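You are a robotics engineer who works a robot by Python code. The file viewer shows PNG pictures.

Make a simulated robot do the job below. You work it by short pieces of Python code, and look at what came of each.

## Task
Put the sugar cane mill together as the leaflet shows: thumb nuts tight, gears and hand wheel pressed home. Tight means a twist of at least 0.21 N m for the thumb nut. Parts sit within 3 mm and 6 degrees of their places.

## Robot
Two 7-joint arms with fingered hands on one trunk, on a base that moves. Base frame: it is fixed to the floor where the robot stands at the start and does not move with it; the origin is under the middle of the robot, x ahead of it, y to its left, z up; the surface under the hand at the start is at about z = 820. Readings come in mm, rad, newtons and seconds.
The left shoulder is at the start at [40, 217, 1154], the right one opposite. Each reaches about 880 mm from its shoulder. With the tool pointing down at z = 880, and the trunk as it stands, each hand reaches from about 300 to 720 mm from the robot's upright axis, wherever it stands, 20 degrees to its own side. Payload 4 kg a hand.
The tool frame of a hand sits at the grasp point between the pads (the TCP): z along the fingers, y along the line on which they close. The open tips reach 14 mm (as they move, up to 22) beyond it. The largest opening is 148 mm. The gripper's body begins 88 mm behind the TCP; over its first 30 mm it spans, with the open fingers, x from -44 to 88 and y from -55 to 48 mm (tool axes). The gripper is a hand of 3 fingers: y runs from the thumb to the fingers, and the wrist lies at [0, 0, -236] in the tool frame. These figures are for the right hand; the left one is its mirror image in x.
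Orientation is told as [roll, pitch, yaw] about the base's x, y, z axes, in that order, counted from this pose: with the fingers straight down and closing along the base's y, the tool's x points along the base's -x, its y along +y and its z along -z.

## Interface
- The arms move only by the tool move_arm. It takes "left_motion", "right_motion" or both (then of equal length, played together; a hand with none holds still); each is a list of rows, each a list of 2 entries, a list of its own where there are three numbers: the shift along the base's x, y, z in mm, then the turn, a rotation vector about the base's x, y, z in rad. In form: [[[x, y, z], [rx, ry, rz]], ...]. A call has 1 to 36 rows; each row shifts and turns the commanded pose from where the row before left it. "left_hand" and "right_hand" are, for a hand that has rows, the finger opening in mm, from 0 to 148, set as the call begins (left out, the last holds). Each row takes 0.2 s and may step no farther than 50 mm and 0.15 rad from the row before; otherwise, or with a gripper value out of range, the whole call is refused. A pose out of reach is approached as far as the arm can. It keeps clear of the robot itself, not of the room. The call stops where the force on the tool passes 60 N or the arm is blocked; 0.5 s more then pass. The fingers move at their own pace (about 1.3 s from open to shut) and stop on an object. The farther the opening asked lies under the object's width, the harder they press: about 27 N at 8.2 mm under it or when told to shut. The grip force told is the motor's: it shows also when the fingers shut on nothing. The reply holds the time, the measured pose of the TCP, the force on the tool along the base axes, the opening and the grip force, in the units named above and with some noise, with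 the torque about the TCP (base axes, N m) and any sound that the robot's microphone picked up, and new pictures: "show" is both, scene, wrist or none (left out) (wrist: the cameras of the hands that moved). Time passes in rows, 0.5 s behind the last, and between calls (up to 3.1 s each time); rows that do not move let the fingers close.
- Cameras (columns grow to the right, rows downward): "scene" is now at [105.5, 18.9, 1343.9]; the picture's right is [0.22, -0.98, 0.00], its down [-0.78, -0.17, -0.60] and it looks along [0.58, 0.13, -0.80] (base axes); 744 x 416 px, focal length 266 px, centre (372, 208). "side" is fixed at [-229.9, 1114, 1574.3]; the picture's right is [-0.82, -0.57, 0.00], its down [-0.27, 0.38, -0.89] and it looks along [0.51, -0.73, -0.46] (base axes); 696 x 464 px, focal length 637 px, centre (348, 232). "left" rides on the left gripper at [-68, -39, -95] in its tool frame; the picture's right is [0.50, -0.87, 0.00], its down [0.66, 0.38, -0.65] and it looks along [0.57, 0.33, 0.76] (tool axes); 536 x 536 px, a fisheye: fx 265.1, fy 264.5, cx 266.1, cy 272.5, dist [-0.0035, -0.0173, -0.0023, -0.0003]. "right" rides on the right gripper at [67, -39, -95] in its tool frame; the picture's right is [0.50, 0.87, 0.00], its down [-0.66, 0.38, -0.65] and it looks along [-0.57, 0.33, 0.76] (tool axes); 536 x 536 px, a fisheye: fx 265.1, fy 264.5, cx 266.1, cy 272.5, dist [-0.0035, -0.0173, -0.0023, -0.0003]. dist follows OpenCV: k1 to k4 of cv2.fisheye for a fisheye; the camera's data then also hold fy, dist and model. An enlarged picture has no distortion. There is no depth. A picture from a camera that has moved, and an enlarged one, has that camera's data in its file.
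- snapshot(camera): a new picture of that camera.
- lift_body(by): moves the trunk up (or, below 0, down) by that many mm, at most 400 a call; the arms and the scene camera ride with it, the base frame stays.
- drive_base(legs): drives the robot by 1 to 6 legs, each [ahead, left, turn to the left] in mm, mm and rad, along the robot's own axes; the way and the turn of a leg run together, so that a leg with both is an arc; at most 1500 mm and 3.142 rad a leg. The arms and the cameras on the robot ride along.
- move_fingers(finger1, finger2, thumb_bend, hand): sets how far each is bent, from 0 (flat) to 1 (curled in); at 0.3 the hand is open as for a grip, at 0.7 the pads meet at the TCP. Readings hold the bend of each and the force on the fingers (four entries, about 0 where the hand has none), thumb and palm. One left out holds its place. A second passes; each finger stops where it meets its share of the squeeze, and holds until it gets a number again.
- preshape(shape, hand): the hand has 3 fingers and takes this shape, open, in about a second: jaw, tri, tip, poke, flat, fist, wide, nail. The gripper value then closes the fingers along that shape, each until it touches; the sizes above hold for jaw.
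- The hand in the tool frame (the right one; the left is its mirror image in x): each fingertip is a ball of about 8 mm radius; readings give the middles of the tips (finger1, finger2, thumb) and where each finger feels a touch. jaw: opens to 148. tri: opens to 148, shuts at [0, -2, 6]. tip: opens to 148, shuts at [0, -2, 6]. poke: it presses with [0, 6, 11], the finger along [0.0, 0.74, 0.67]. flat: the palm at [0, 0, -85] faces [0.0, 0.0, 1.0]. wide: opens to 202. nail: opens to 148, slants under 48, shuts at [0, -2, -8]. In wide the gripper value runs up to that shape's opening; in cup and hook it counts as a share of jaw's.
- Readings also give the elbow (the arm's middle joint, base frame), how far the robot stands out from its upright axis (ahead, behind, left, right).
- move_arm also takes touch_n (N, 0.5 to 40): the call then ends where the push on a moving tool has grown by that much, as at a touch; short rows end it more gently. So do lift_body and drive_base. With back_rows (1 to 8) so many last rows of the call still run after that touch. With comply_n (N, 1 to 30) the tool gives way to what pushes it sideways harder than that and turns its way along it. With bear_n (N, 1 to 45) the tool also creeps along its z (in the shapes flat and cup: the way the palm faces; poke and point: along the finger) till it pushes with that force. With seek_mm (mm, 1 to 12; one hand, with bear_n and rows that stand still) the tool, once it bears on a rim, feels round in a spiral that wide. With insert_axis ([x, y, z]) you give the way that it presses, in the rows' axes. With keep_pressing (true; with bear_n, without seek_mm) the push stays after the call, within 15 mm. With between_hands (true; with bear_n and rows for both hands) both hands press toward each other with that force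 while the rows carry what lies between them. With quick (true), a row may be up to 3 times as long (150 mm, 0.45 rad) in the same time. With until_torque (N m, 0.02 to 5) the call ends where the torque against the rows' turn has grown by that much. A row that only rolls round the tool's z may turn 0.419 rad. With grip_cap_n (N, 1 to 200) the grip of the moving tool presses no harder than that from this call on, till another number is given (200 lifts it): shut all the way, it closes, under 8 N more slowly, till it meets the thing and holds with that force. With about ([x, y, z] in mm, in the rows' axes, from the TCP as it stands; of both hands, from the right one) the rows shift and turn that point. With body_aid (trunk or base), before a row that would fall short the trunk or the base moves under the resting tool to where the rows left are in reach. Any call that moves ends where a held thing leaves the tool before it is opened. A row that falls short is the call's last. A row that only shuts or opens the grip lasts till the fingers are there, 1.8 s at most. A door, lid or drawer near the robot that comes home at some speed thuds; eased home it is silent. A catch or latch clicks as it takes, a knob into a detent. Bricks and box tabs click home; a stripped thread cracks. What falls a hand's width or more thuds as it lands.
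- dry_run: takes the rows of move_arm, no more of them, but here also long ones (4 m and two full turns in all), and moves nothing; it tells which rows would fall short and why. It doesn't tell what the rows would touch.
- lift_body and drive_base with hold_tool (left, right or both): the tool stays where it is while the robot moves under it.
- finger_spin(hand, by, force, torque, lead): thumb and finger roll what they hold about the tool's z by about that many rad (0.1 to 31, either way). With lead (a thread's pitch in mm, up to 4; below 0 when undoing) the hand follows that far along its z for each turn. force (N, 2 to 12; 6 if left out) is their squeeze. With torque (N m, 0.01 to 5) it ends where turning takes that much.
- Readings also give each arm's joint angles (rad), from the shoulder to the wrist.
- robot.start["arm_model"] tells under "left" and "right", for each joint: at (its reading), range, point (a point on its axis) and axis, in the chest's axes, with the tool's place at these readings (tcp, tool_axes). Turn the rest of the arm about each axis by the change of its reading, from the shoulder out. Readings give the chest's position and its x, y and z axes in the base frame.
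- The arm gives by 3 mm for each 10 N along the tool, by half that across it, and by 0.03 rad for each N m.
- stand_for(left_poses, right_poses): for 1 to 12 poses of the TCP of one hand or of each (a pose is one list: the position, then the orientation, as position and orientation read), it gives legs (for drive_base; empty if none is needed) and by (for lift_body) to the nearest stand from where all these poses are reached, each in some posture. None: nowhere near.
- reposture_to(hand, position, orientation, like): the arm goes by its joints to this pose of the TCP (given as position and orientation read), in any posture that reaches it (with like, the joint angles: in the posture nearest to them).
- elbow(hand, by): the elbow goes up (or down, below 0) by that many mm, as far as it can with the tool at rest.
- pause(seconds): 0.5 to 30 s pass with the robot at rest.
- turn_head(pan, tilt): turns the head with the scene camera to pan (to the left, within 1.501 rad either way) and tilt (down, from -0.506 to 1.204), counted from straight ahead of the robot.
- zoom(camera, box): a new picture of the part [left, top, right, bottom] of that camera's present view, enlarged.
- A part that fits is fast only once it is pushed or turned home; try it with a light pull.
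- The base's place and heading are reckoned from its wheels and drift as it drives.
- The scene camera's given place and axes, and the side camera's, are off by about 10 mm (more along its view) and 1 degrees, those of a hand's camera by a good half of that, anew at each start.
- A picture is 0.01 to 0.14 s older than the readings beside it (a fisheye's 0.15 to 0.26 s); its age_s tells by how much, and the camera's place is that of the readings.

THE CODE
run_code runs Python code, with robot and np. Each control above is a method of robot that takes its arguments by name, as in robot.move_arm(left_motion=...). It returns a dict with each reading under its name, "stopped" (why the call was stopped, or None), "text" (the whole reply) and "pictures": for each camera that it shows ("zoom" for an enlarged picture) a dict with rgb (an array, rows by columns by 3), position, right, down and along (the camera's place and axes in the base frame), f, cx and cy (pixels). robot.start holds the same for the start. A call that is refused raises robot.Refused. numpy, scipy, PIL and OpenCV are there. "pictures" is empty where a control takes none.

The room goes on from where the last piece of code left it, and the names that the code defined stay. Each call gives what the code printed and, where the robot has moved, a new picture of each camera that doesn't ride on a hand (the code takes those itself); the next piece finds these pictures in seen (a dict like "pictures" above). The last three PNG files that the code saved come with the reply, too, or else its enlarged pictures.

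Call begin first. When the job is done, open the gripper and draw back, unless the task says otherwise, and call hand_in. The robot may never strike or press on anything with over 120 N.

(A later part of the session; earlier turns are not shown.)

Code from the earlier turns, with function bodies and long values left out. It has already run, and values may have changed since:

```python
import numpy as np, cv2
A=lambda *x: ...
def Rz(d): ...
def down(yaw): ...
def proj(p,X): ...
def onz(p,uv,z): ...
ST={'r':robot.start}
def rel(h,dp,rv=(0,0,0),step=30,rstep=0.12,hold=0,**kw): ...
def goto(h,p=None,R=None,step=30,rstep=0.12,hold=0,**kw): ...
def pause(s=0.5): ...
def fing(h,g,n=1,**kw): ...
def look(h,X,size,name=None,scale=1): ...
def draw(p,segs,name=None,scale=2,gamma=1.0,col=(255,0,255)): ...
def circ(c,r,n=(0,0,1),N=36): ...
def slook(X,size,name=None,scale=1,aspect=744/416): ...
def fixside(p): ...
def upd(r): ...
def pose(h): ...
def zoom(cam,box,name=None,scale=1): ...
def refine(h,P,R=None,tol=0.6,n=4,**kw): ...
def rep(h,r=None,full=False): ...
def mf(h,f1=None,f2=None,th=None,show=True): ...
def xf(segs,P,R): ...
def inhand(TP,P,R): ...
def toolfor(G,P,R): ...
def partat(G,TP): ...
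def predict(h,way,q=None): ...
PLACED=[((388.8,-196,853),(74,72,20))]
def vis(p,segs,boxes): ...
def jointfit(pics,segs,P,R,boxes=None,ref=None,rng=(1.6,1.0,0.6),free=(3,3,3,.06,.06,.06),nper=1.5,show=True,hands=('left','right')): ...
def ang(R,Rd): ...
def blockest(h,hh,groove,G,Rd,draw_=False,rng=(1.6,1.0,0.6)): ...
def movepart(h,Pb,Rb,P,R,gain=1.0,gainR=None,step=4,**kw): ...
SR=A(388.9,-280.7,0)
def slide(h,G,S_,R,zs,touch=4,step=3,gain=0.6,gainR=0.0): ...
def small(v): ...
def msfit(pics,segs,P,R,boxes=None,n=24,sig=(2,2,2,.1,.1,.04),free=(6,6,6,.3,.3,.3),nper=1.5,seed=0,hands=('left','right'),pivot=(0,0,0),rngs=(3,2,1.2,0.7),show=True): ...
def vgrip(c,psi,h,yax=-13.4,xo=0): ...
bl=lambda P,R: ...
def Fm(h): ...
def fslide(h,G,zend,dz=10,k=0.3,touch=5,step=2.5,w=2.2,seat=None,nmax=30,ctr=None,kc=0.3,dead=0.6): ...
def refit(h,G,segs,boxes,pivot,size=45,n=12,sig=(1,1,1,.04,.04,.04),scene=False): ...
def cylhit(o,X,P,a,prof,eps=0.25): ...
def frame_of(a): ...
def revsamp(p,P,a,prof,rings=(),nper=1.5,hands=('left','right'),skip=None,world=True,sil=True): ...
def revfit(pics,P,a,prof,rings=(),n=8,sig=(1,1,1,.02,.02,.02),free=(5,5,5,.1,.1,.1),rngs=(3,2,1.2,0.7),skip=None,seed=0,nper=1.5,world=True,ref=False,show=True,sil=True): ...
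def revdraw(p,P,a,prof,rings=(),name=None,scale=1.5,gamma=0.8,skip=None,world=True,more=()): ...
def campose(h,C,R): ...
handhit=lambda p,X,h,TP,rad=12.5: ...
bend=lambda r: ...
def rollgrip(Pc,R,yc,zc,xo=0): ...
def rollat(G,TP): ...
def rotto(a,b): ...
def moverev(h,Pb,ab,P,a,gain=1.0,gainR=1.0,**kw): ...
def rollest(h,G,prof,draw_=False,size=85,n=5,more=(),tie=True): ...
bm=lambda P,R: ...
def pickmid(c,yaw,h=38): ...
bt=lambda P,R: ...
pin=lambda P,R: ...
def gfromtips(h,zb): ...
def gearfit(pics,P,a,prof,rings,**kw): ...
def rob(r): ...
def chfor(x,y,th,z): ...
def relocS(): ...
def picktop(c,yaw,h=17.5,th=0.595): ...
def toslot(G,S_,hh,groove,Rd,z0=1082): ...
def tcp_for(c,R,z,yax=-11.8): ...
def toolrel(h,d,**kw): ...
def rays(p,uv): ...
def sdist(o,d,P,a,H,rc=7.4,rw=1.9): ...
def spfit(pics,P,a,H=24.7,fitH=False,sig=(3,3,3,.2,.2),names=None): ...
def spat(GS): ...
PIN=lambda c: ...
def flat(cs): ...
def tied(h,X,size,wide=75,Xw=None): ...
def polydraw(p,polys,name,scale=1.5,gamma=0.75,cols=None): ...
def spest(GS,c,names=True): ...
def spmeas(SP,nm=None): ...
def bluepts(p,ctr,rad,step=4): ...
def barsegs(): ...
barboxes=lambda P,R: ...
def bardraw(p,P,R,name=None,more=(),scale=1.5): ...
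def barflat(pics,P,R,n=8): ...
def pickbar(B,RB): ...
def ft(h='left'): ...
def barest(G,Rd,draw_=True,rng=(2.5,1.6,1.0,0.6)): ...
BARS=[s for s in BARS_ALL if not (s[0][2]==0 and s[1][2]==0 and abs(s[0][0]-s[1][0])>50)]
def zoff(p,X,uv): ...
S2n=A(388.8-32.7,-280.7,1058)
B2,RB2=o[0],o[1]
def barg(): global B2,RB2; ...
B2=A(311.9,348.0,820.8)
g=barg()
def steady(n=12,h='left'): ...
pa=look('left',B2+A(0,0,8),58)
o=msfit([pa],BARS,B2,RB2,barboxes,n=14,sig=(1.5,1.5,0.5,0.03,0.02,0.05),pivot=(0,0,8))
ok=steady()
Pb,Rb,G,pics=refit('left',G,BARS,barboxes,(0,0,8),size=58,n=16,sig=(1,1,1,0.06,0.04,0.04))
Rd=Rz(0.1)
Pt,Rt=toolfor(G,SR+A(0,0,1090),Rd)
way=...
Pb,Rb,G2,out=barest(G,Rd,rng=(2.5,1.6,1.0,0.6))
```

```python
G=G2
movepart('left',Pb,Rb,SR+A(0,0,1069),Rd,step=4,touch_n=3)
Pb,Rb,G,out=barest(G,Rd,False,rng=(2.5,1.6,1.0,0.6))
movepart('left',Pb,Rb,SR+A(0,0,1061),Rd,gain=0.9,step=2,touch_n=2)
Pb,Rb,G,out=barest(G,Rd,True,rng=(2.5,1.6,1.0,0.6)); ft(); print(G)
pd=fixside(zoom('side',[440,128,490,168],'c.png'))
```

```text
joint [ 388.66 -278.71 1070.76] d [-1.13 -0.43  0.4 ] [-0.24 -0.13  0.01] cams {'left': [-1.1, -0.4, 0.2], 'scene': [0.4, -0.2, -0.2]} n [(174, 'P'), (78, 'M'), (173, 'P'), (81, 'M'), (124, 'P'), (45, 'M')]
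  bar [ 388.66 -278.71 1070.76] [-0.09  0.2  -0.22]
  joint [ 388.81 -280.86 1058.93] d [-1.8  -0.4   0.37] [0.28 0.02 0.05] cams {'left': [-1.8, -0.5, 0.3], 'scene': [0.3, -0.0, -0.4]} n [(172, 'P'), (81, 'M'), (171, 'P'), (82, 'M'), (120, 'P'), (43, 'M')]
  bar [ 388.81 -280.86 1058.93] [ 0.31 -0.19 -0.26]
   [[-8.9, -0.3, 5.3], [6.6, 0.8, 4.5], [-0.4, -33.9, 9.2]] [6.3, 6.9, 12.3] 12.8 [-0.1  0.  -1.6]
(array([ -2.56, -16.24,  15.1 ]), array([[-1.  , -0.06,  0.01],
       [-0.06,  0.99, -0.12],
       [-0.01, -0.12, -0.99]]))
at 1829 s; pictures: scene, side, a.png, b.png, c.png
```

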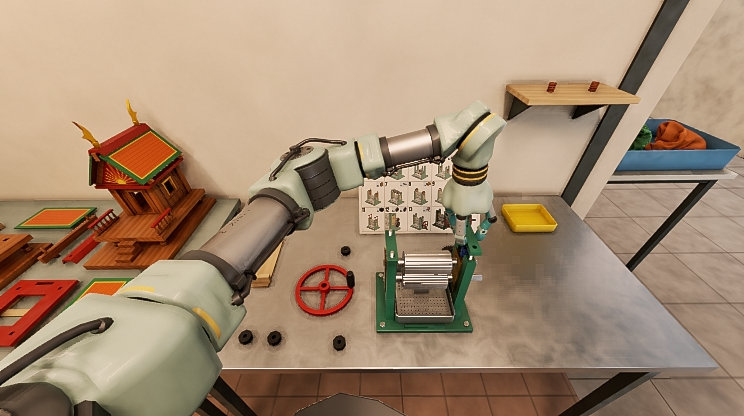

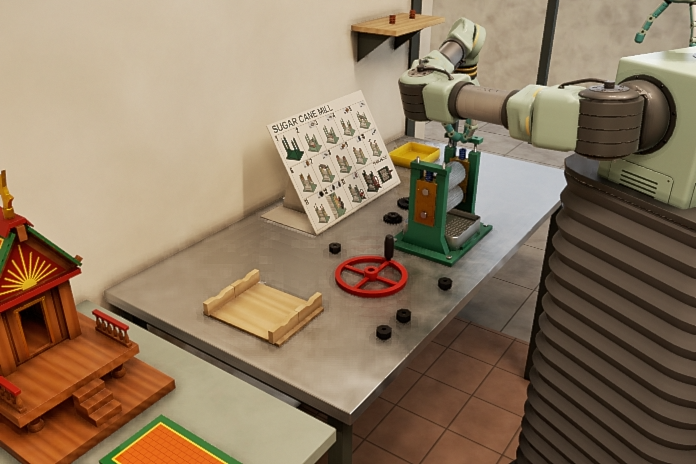

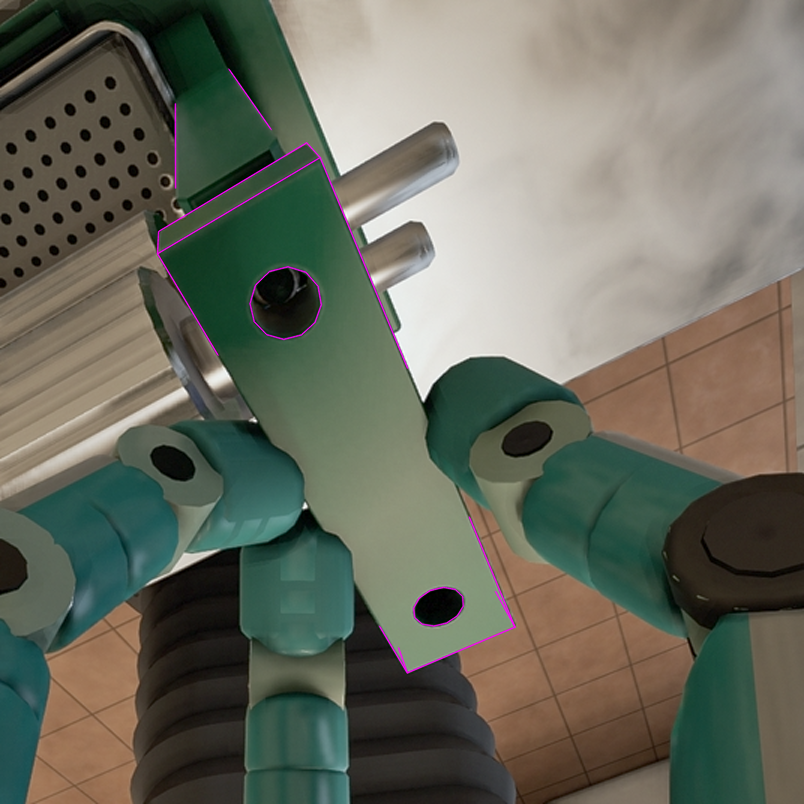

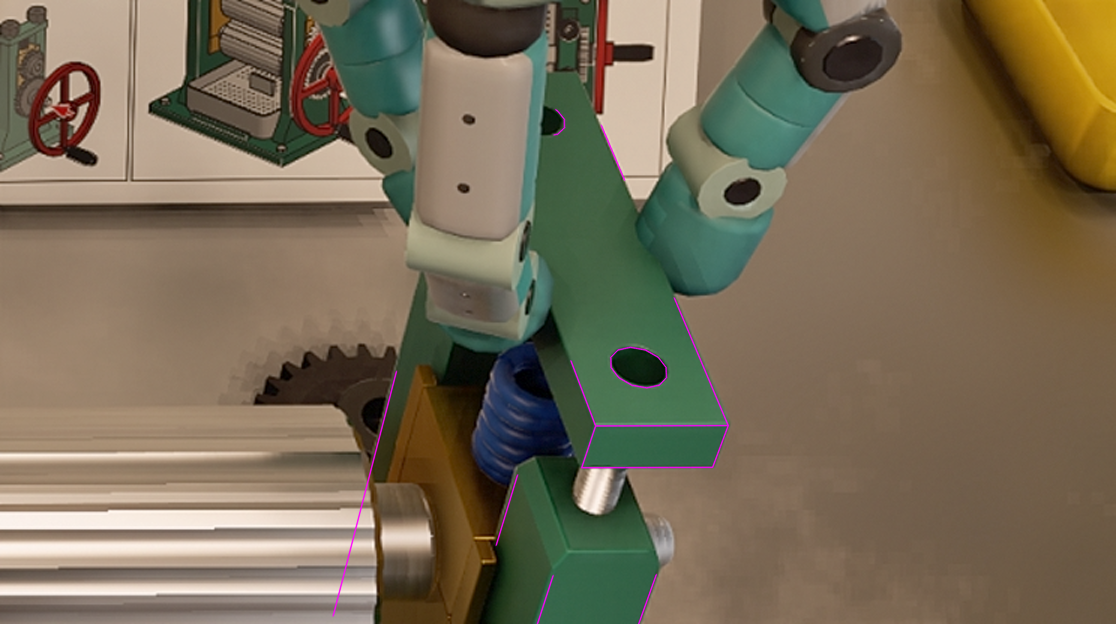

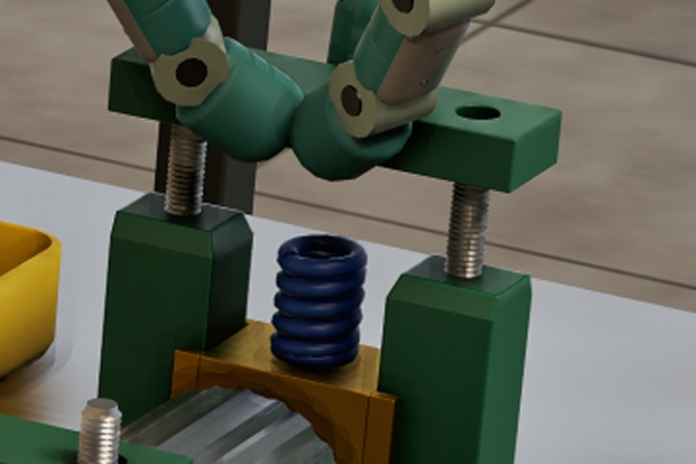

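```python
def lower(h,G,zseat,dz=2.5,touch=2.5,w=1.5,n=16,k=0.3):
    for i in range(n):
        F=Fm(h); d=A(*[k*f if abs(f)>0.7 else 0 for f in F[:2]],0); d=np.clip(d,-0.8,0.8)
        if np.abs(d).max()>0: rel(h,d)
        r=rel(h,(0,0,-dz),step=dz/2,touch_n=touch); pause()
        P=partat(G,pose(h))[0]; F=Fm(h)
        print('  ',P.round(1),F.round(1),[ST['r'][h+'_finger forces'][j] for j in(0,1,4)],'STOP' if r['stopped'] else '')
        if P[2]<zseat+3.5 and (r['stopped'] or F[2]>-w+1.5): return True
        if r['stopped'] and F[2]>1.0: return False
        if P[2]<zseat-3: return False
print(lower('left',G,1034.3))
pd=fixside(zoom('side',[440,128,490,168],'c.png'))
```

```text
[ 390.3 -280.6 1059. ] [ 0.   0.3 -2.1] [6.5, 6.9, 12.5] 
   [ 391.  -280.3 1057.3] [-1.5 -0.7 -1.1] [6.0, 7.1, 12.7] 
   [ 391.6 -279.7 1054.7] [-0.1 -0.  -1.8] [6.4, 6.9, 12.6] 
   [ 391.1 -278.9 1051.7] [-0.  -0.  -1.9] [6.5, 6.8, 12.4] 
   [ 391.  -279.2 1049.3] [-0.1  0.  -2.4] [6.3, 6.8, 12.5] 
   [ 389.1 -278.8 1046.6] [-0.4  0.3 -1.7] [6.5, 6.8, 12.4] 
   [ 390.5 -280.  1044.1] [ 0.1 -0.2 -1.6] [6.6, 6.9, 12.5] 
   [ 388.5 -280.3 1040.1] [ 0.1 -0.2 -1.9] [6.5, 6.8, 12.5] 
   [ 389.9 -279.7 1038.6] [ 0.4 -0.2 -2. ] [6.5, 6.8, 12.4] 
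   [ 391.2 -279.7 1036.6] [ 0.2 -0.2 -1.8] [6.6, 6.6, 12.4] 
   >> stopped in row 2 (left hand): the force on the tool changed by as much as was asked; the commanded pose now lies on the row's line, as far along as the tool got
   [ 389.6 -281.1 1036.2] [-0.1  0.7 -1.1] [6.6, 6.8, 12.6] STOP
True
at 1845 s; pictures: scene, side, c.png
```

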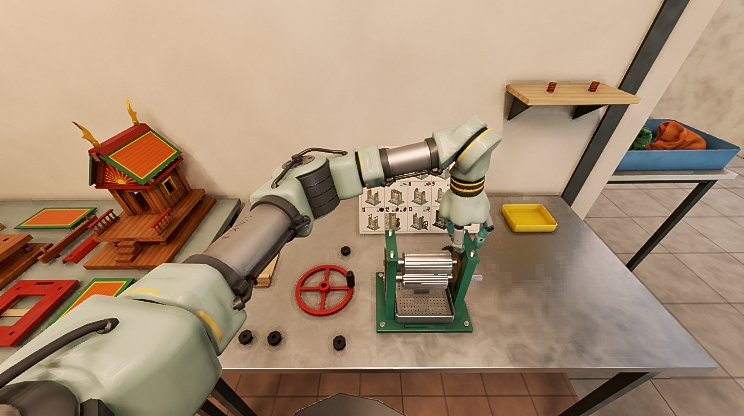

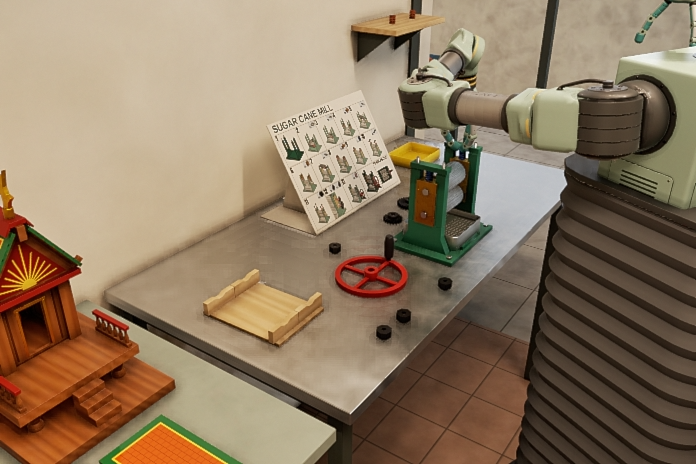

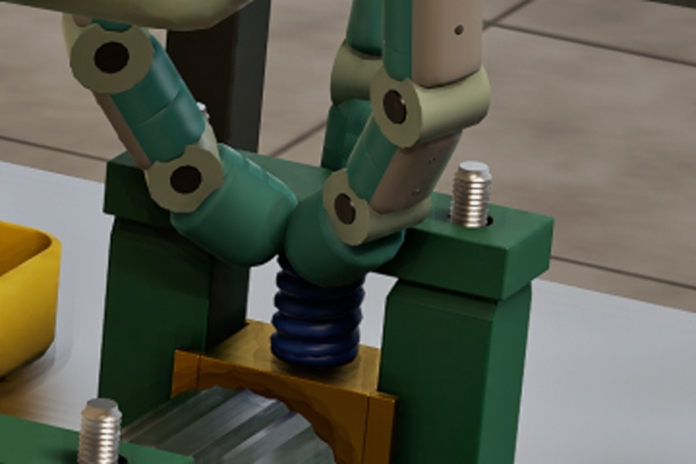

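```python
mf('left',0.63,0.63,0.50); rep('left')
rel('left',(0,0,20),step=4,touch_n=4); rep('left')
rel('left',(0,0,60),step=10,touch_n=4); pause(); rep('left')
PLACED.append(((388.8,-280.7,1039.5),(46,11.2,5.2)))
pd3=fixside(zoom('side',[442,134,486,164],'a.png',1.5)); print(proj(pd3,S2n),zoff(pd3,S2n,None)*1.5)
ps=slook(A(388.8,-196,1030),110,'b.png',1.5)
pa=look('left',SR+A(0,0,1040),60,'c.png',1.5)
```

```text
fingers [[-19.4, 10.6, 6.2], [17.7, 10.2, 6.3], [1.2, -45.9, 6.1]] [0.63, 0.63, 0.5] [0.0, 0.0, 0.0, 0.1, 0.0, 0.0] None grip 0.1
left pos [ 385.8 -261.9 1049.9] z [-0.004, -0.118, -0.993] x [-1.   -0.06  0.01] F [0.07, 0.24, -0.33] T [-0.03, 0.02, -0.02] gap 44.0 grip 0.1 stop: None
left pos [ 386.7 -261.6 1068.3] z [-0.002, -0.117, -0.993] x [-1.   -0.06  0.01] F [0.0, 0.5, -0.7] T [0.01, 0.03, 0.01] gap 43.8 grip 0.1 stop: None
left pos [ 385.5 -263.7 1129.2] z [-0.003, -0.118, -0.993] x [-1.   -0.06  0.01] F [0.15, 0.19, 0.21] T [0.0, 0.0, 0.01] gap 43.8 grip 0.1 stop: None
[[536.29 128.61]] [-0.93  8.99]
at 1851 s; pictures: scene, side, a.png, b.png, c.png
```

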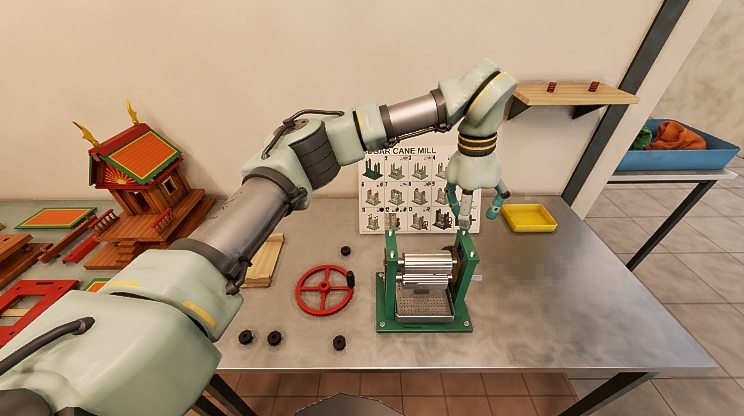

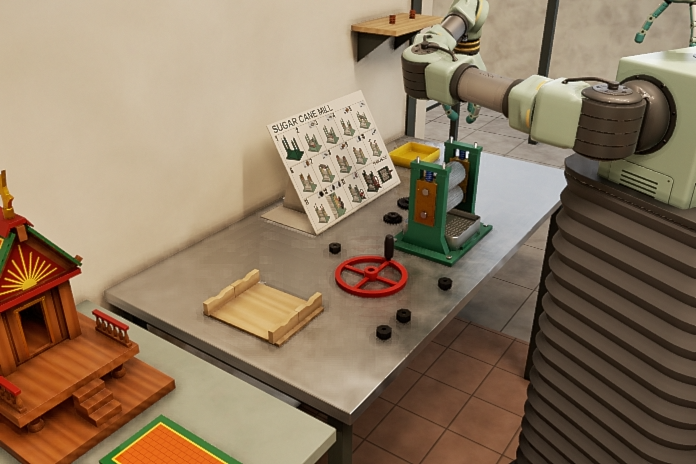

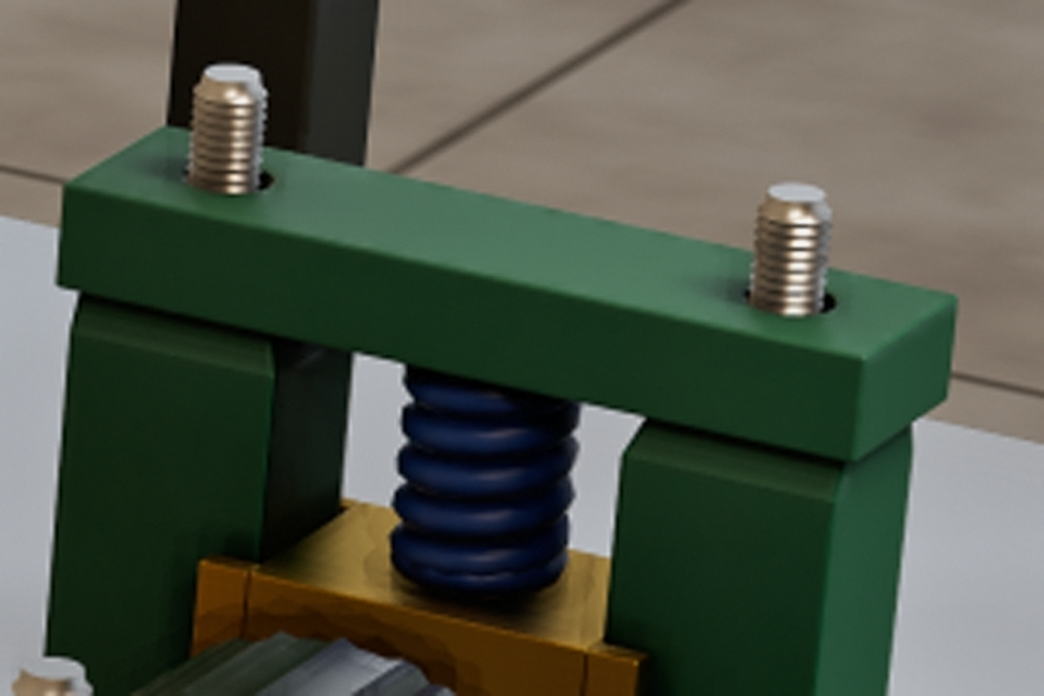

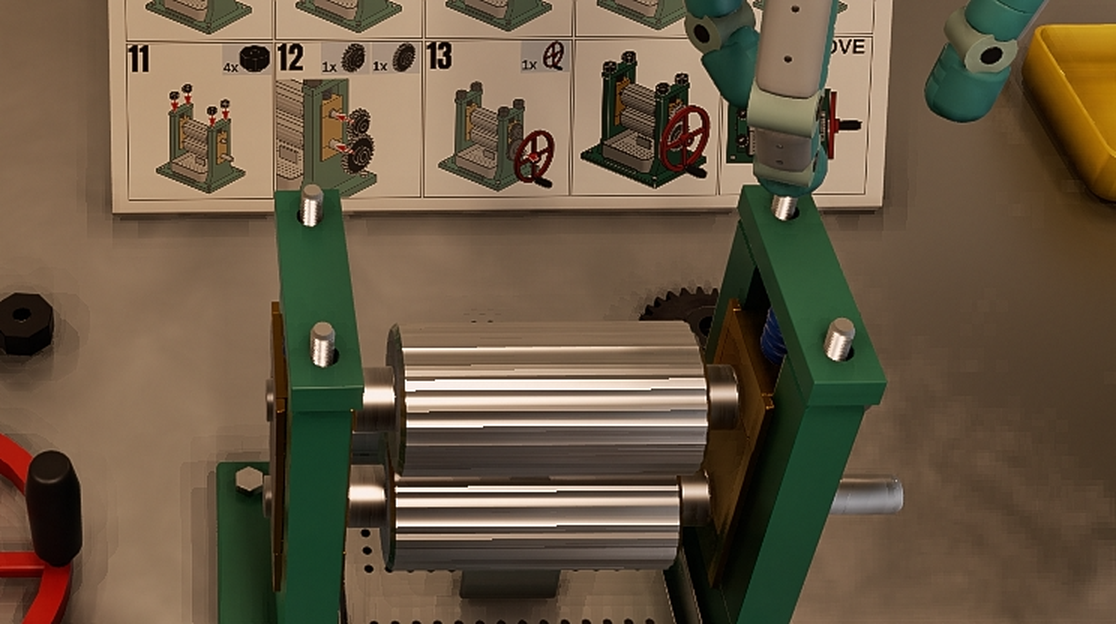

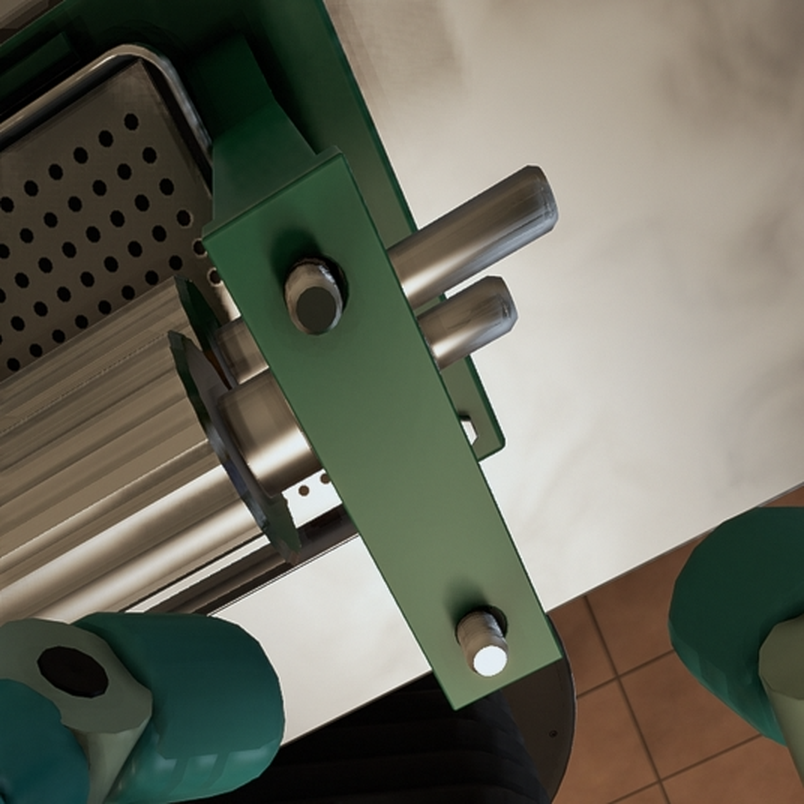

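```python
ND=A(564.1,20.2,820.6)
goto('left',A(420,-150,1150),down(20),step=25,rstep=0.11)
goto('left',A(540,20,1100),down(80),step=25,rstep=0.12)
goto('left',A(560,25,930),down(120),step=25,rstep=0.12)
r=upd(robot.preshape(shape='tip',hand='left')); print(r['text']); ft()
for g_ in (60,40,28,15): fing('left',g_,n=2); ft()
fing('left',60,n=2); pause(); rep('left',full=True)
pa=look('left',ND+A(0,0,12),32,'a.png',1.5); ps=slook(ND+A(0,0,10),30,'b.png',1.5); pd=fixside(zoom('side',[320,236,350,260],'c.png',1.5))
print([ (j['range'] if 'range' in j else j) for j in robot.start['arm_model']['left']['joints']] if 'joints' in robot.start['arm_model']['left'] else robot.start['arm_model']['left'].keys())
```

```text
!! off [ 2.11 -1.73  1.5 ] [-0.05  0.07 -0.2 ]
   !! off [0.01 3.24 2.4 ] [-0.09  0.15 -0.02]
t: 1858.2
left_position: [562.0, 18.4, 927.7]
left_orientation: [-0.003, 0.001, 2.088]
left_force: [-0.6, -0.5, 1.4]
left_torque: [0.01, 0.01, -0.01]
left_finger_gap: 140.2
left_grip_force: 0.1
left_shape: tip
left_bend: [0.31, 0.31, 0.32]
left_finger forces: [0.1, 0.1, 0.0, 0.0, 0.0, 0.1]
left_fingertips: [[-70.0, 39.4, 6.7], [70.1, 40.3, 5.9], [-0.1, -80.4, 6.0]]
left_joint angles: [1.183, 0.656, -1.136, 0.974, -2.531, 1.876, 0.614]
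left_elbow: [327.1, 177.7, 1183.3]
right_position: [10.7, -611.9, 1289.0]
right_orientation: [-0.001, 0.001, -0.438]
right_force: [0.1, -0.3, -0.4]
right_torque: [0.04, 0.01, -0.01]
right_finger_gap: 147.9
right_grip_force: 0.0
right_shape: jaw
right_bend: [0.3, 0.3, 0.3]
right_finger forces: [0.0, 0.0, 0.0, 0.0, 0.0, 0.0]
right_fingertips: [[70.6, 41.7, 6.5], [-71.2, 40.9, 6.3], [-0.2, -81.6, 6.6]]
right_joint angles: [2.56, 1.175, -2.068, 1.752, -2.124, 2.498, 1.147]
right_elbow: [-252.2, -612.9, 1418.8]
trunk travel left (down, up): [-454.0, 52.0]
robot x, y, heading: [-147.9, -59.0, -0.439]
stands out: [669.0, 276.0, 491.0, 617.0]
chest position: [-143.6, -63.9, 1286.6]
chest axes: [[0.9043, -0.4269, -0.0042], [0.4269, 0.9043, 0.0005], [0.0035, -0.0022, 1.0]]
head pan, tilt: [0.422, 0.66]
stops so far: 1
   [[-70.0, 39.4, 6.7], [70.1, 40.3, 5.9], [-0.1, -80.4, 6.0]] [0.1, 0.1, 0.0] 0.1 [-0.6 -0.5  1.4]
   [[-33.4, 18.8, 6.0], [32.2, 19.5, 6.2], [-0.5, -38.2, 6.1]] [0.1, 0.1, 0.0] 0.1 [ 0.  -0.1  0.1]
   [[-23.2, 13.3, 5.9], [24.3, 13.9, 6.1], [-0.8, -27.9, 6.1]] [0.1, 0.0, 0.0] 0.1 [ 0.   0.2 -0.1]
   [[-18.9, 11.1, 5.8], [19.4, 11.5, 6.6], [1.2, -21.2, 6.0]] [0.0, 0.0, 0.0] 0.1 [-0.3  0.   0.1]
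   [[-11.5, 6.8, 4.7], [11.8, 6.8, 5.4], [-0.1, -14.8, 6.1]] [0.0, 0.0, 0.1] 0.1 [-0.  -0.   0.1]
left pos [560.5  22.1 929. ] z [0.003, 0.002, -1.0] x [ 0.5  -0.87  0.  ] F [0.39, -0.03, -0.18] T [0.0, 0.0, -0.01] gap 60.9 grip 0.1 stop: None
   tips [[-32.4, 19.4, 5.4], [33.6, 18.7, 6.4], [-0.6, -37.7, 6.2]] ff [0.1, 0.1, 0.1, 0.0] bend [0.54, 0.54, 0.54] touch None 
   q [1.183, 0.656, -1.136, 0.972, -2.531, 1.876, 0.613] elb [ 324.  176. 1184.]
dict_keys(['at', 'range', 'point', 'axis', 'slides', 'tcp', 'tool_axes'])
at 1866 s; pictures: scene, side, a.png, b.png, c.png
```

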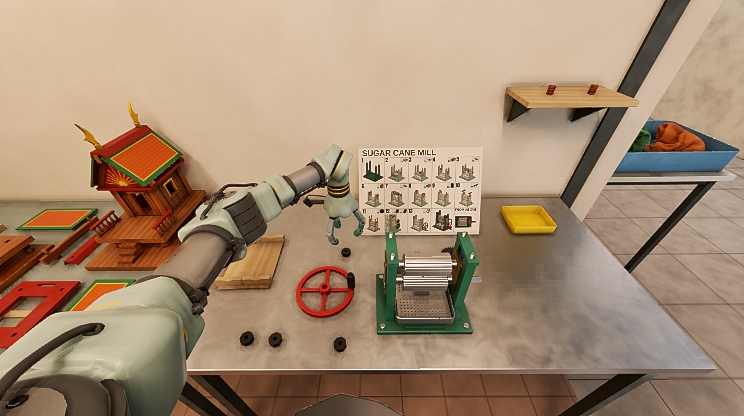

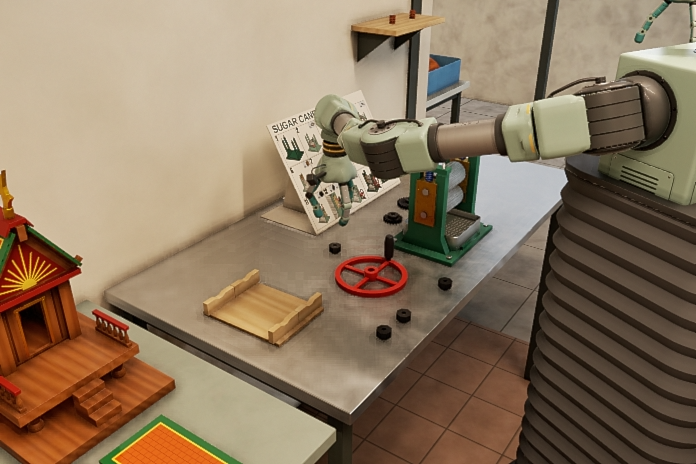

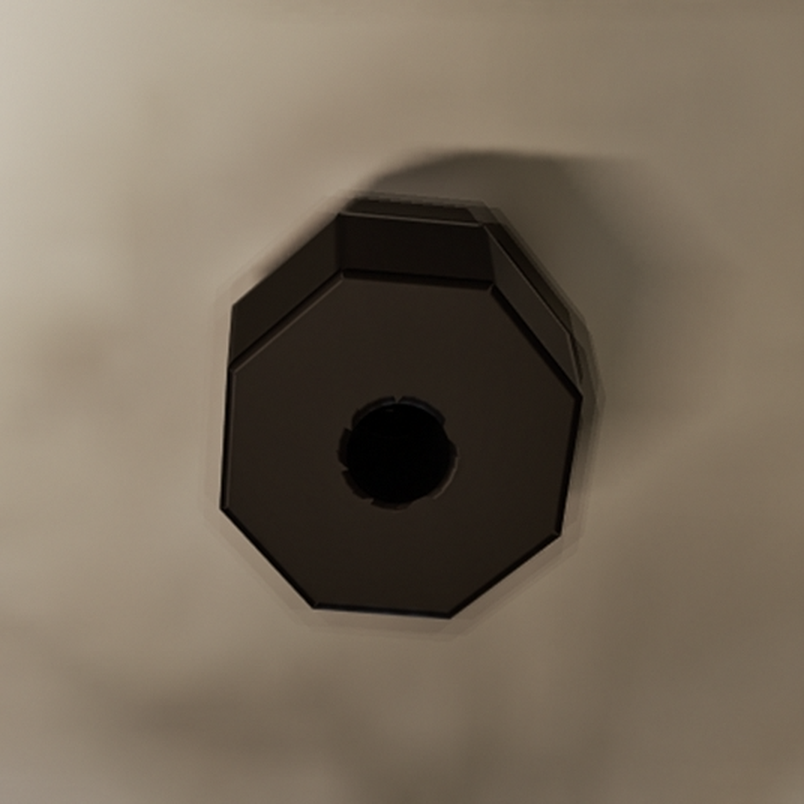

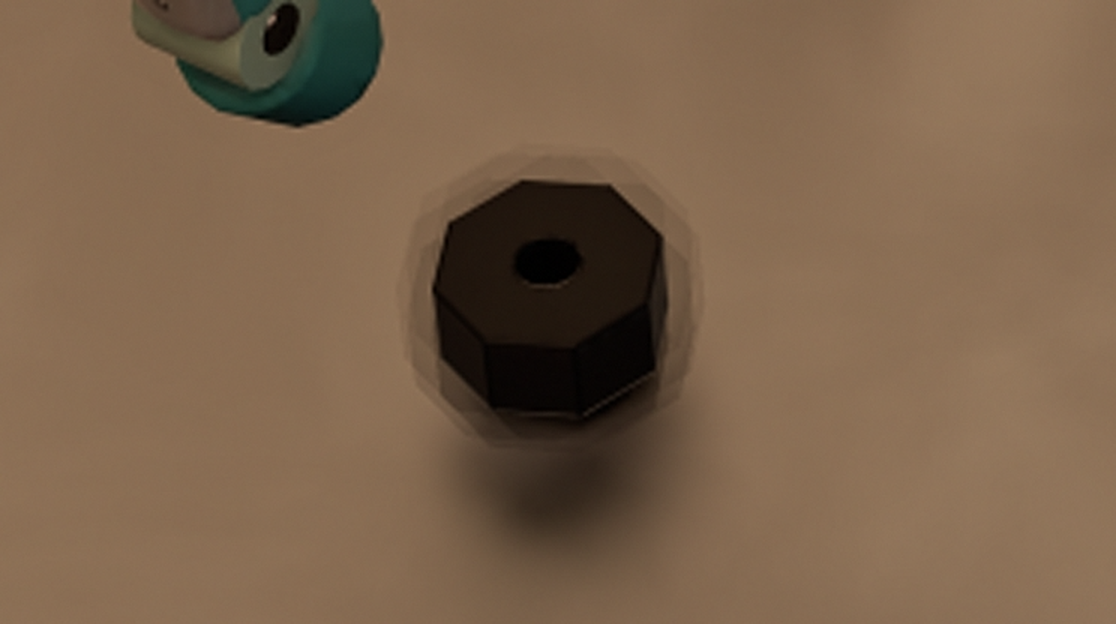

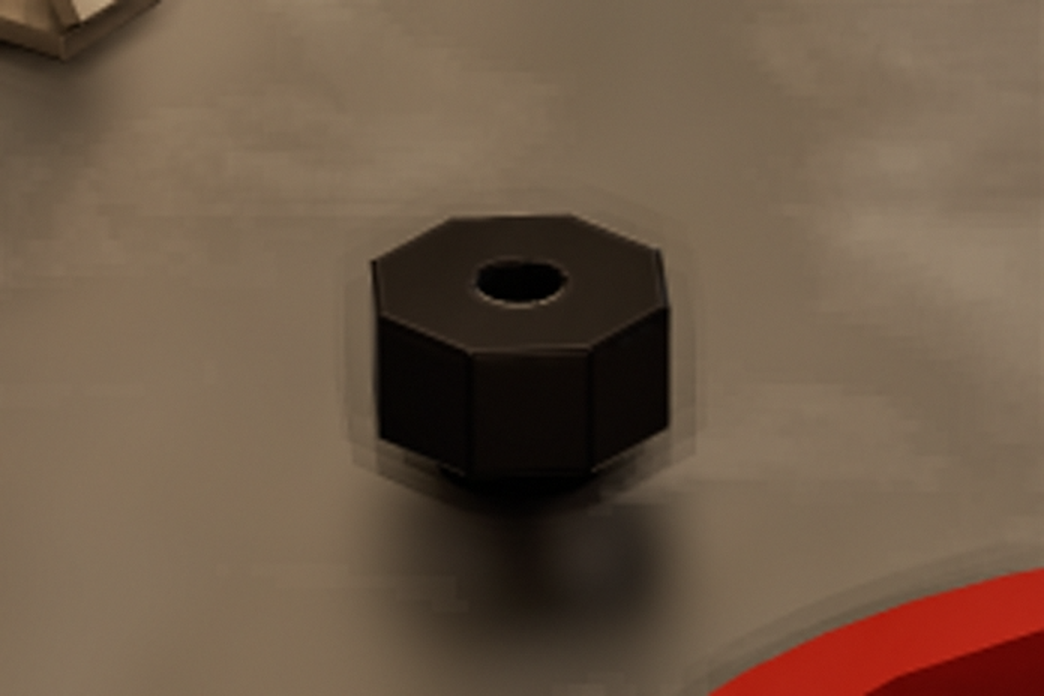

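```python
print(np.array(robot.start['arm_model']['left']['range']).round(2))
NH=18.8; NB=4.6; NR=15.6
def nutsegs(NR=NR,NB=NB):
    s=[]; v=[(NR*np.cos(np.radians(22.5+45*i)),NR*np.sin(np.radians(22.5+45*i))) for i in range(8)]
    for i in range(8):
        a,b=v[i],v[(i+1)%8]
        s+=[[(*a,NH),(*b,NH)],[(*a,NB),(*b,NB)],[(*a,NB),(*a,NH)]]
    c=circ(A(0,0,NH),4.4,N=10); s+=[[tuple(c[i]),tuple(c[i+1])] for i in range(10)]
    return s
NUT=nutsegs()
def nutboxes(P,R):
    af=NR*np.cos(np.radians(22.5))-0.35; hs=af*np.tan(np.radians(22.5))
    return [(P+R@A(0,0,(NH+NB)/2),A(af,hs,(NH-NB)/2-0.35),R@Rz(45*k)) for k in range(4)]
def nutdraw(p,P,R,name=None,more=(),scale=1.5):
    return draw(p,list(vis(p,xf(NUT,P,R),nutboxes(P,R)))+list(more),name,scale=scale,gamma=0.6)
cs=[onz(pa,np.array(u)/1.5,820.6+NH) for u in [(343,272),(492,284),(581,398),(561,535),(452,617),(313,608),(220,508),(230,372)]]
c=np.mean(cs,0); print(c,[round(np.linalg.norm(x-c),1) for x in cs])
angs=[np.degrees(np.arctan2(*(x-c)[1::-1])) for x in cs]; yaw=np.degrees(np.angle(np.mean(np.exp(1j*np.radians(8*(np.array(angs)-22.5))))))/8; print(yaw)
ND=A(c[0],c[1],820.6); RN=Rz(yaw)
nutdraw(pa,ND,RN,'a.png'); nutdraw(ps,ND,RN,'b.png'); i=nutdraw(pd,ND,RN,'c.png',more=[circ(ND,9)])
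```

```text
[[-1.15  2.97]
 [-0.4   2.57]
 [-2.57  2.57]
 [ 0.03  2.51]
 [-2.86  2.86]
 [-2.86  2.86]
 [-3.    3.  ]]
[563.78  20.74 839.4 ] [np.float64(15.9), np.float64(15.9), np.float64(15.8), np.float64(15.9), np.float64(15.8), np.float64(15.9), np.float64(16.0), np.float64(15.7)]
-5.145995431702375
at 1866 s; pictures: a.png, b.png, c.png
```

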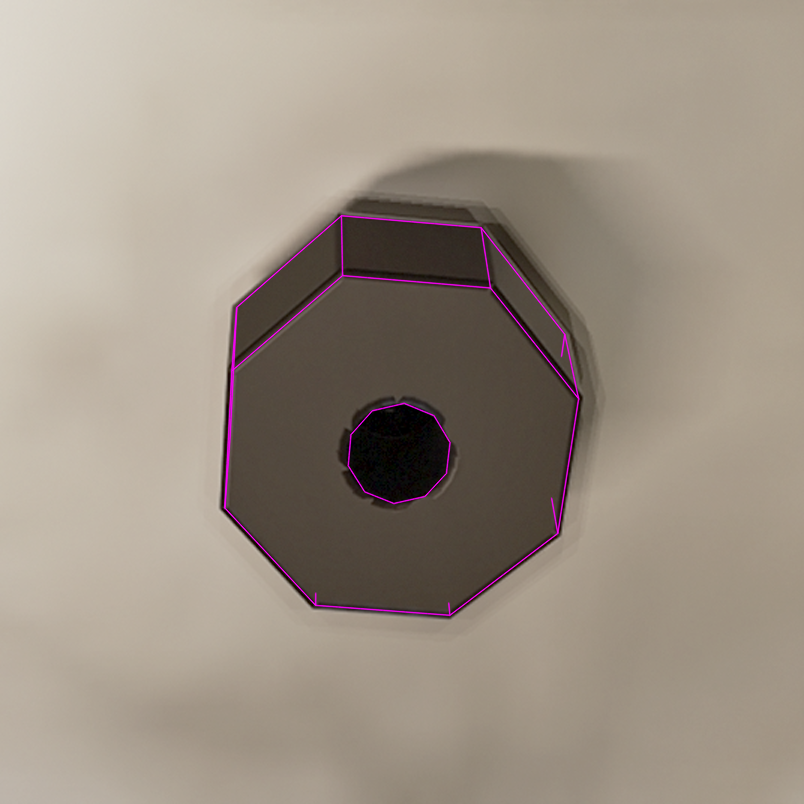

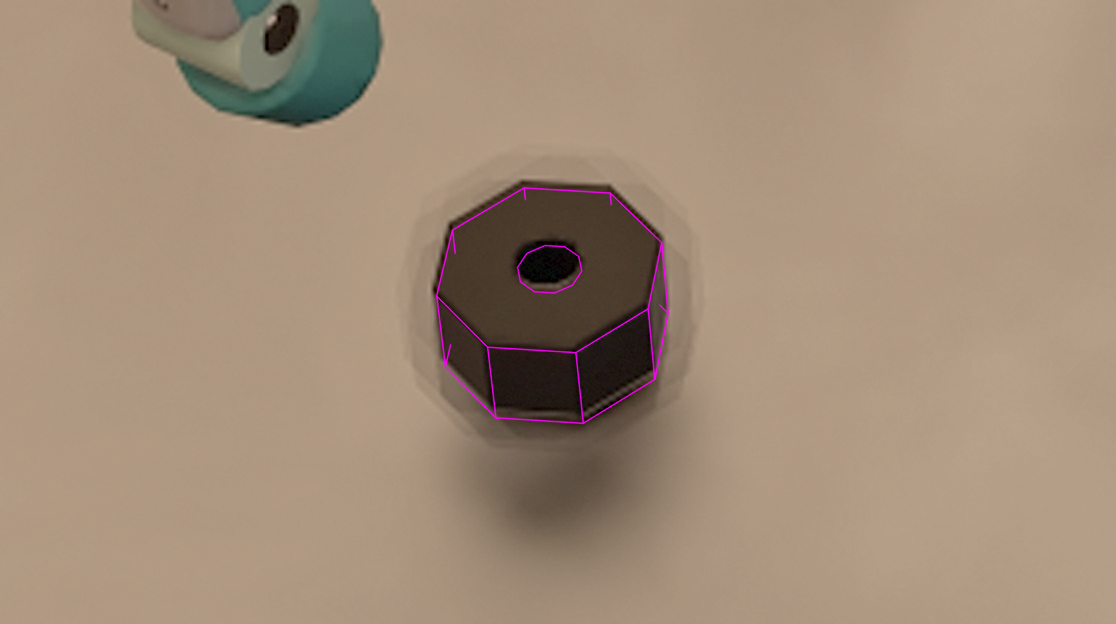

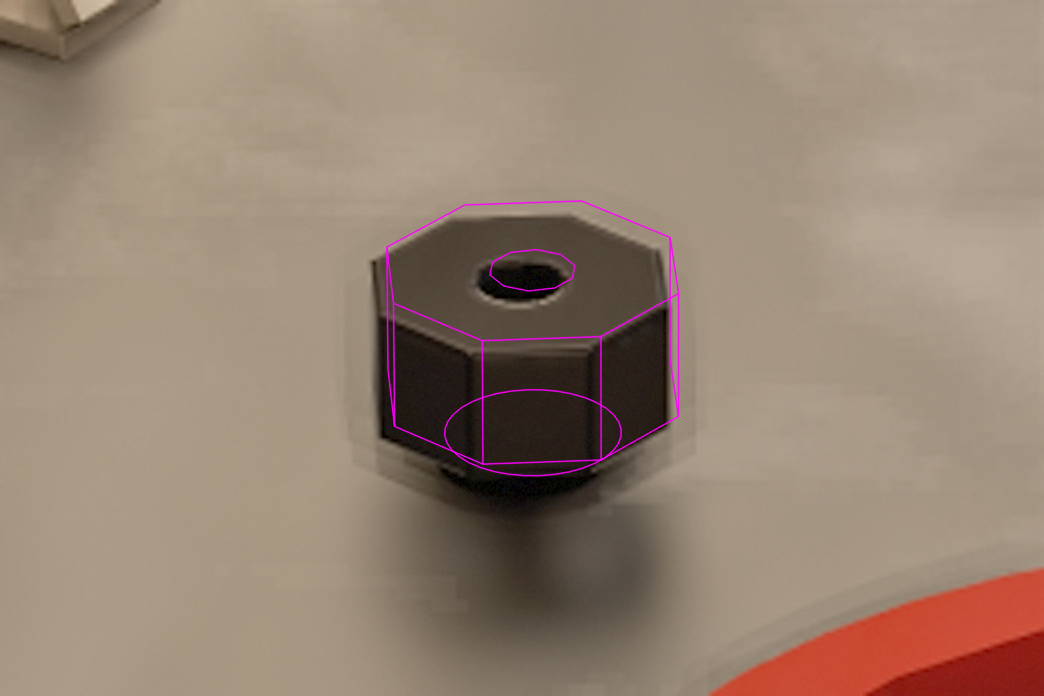

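```python
NR=15.8; NUT=nutsegs(15.8,4.6)
def nutflat(P,R,size=30,n=8):
    pause(); pa=look('left',P+A(0,0,12),size)
    o=msfit([pa],NUT,P,R,nutboxes,n=n,sig=(1.2,1.2,0.01,1e-5,1e-5,0.03),free=(5,5,0.3,1e-4,1e-4,0.2),pivot=(0,0,NH))
    return o[0],o[1],pa
def picknut(P,R,psi0,cap=10):
    yaw=np.degrees(np.arctan2(R[1,0],R[0,0])); psi=psi0+((yaw-270-psi0+22.5)%45-22.5); Rt=down(psi)
    goto('left',A(P[0],P[1],866),Rt,step=12); refine('left',A(P[0],P[1],862),Rt)
    P,R,pa=nutflat(A(P[0],P[1],820.6),R)
    g=inhand(pose('left'),P,R)[0]; toolrel('left',(g[0],g[1],g[2]-19),step=4,touch_n=2); fing('left',44)
    P,R,pa=nutflat(A(P[0],P[1],820.6),R); g=inhand(pose('left'),P,R)[0]; print('g',g)
    if np.abs(g-A(0,0,18.8)).max()>0.6:
        toolrel('left',(g[0],g[1],g[2]-18.8),step=1.5); P,R,pa=nutflat(A(P[0],P[1],820.6),R); g=inhand(pose('left'),P,R)[0]; print('g',g)
    fing('left',15,n=3,grip_cap_n=cap); steady(6)
    G=inhand(pose('left'),P,R); G=(A(0,0,G[0][2]),G[1])
    rel('left',(0,0,10),step=2.5); steady(5); rep('left',full=True)
    Pb,Rb,G,pics=refit('left',G,NUT,nutboxes,(0,0,12),size=30,n=12,scene=False); print(G)
    nutdraw(pics[0],Pb,Rb,'a.png')
    return G
GN=picknut(ND,RN,125)
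ps=slook(ND+A(0,0,20),35,'b.png',1.5); pd=fixside(zoom('side',[315,226,355,258],'c.png',1.5))
```

```text
!! off [-0.8  -4.05  0.3 ] [-0.1  -0.15 -0.07]
   refine 3 [-0.15 -1.06 -0.42] [0.3  0.11 0.03]
  msfit [0.61, 0.61, 0.61, 0.61, 0.61] d [0.46 0.63 1.12] [0.   0.   0.56]
  msfit [0.57, 0.57, 0.57, 0.57, 0.57] d [-0.64  0.15  0.22] [ 0.   -0.    0.75]
g [-1.39  0.69 20.08]
  msfit [0.57, 0.56, 0.56, 0.56, 0.56] d [ 1.14 -0.21  0.21] [ 0.   -0.    0.19]
g [ 0.2   0.65 18.09]
   [[-17.7, 10.9, 5.1], [17.5, 10.3, 4.7], [0.5, -19.7, 4.6]] [7.7, 8.4, 8.9] 10.0 [-0.1  0.2 -0.1]
   [[-17.7, 10.9, 5.1], [17.5, 10.3, 4.7], [0.5, -19.7, 4.6]] [7.7, 8.4, 8.8] 9.7 [ 0.1  0.1 -0. ]
   [[-18.1, 10.4, 4.8], [17.5, 10.3, 4.7], [0.5, -20.3, 6.5]] [8.1, 7.9, 9.2] 10.2 [-0.1 -0.2 -0. ]
   [[-18.1, 10.4, 4.8], [17.5, 10.3, 4.7], [0.5, -20.3, 6.5]] [8.0, 8.0, 9.2] 9.8 [-0.2 -0.1 -0.1]
   [[-18.1, 10.4, 4.8], [17.5, 10.3, 4.7], [0.5, -20.3, 6.5]] [8.2, 7.8, 9.2] 9.8 [0.3 0.1 0.2]
   [[-18.1, 10.4, 4.8], [17.5, 10.3, 4.7], [-0.1, -20.7, 6.2]] [7.8, 7.7, 10.1] 10.4 [-0.1  0.5 -0.4]
   [[-18.1, 10.4, 4.8], [17.5, 10.3, 4.7], [-0.1, -20.7, 6.2]] [7.9, 7.7, 10.0] 9.8 [ 0.3  0.  -0.1]
   [[-18.1, 10.4, 4.8], [17.5, 10.3, 4.7], [-0.1, -20.7, 6.2]] [7.8, 7.8, 10.0] 9.8 [ 0.1 -0.1 -0. ]
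left pos [563.5  23.7 848.9] z [0.001, 0.005, -1.0] x [ 0.64 -0.77 -0.  ] F [0.1, -0.06, -0.03] T [0.02, 0.0, 0.01] gap 27.7 grip 9.8 stop: None
   tips [[-18.1, 10.4, 4.8], [17.5, 10.3, 4.7], [-0.1, -20.7, 6.2]] ff [7.8, 7.8, 10.0, 0.0] bend [0.63, 0.64, 0.63] touch [[-14.8, 7.1, 5.4], [13.9, 6.6, 5.8], [-0.4, -14.6, 5.4]] 
   q [1.103, 0.564, -1.138, 0.761, -2.475, 1.677, 0.77] elb [ 317.  152. 1145.]
  msfit [0.62, 0.62, 0.62, 0.62, 0.62] d [0.   0.32 0.48] [0.21 1.28 0.94]
(array([-0.45, -0.03, 17.51]), array([[ 0.68, -0.74,  0.01],
       [-0.74, -0.68, -0.02],
       [ 0.02,  0.  , -1.  ]]))
at 1885 s; pictures: scene, side, a.png, b.png, c.png
```

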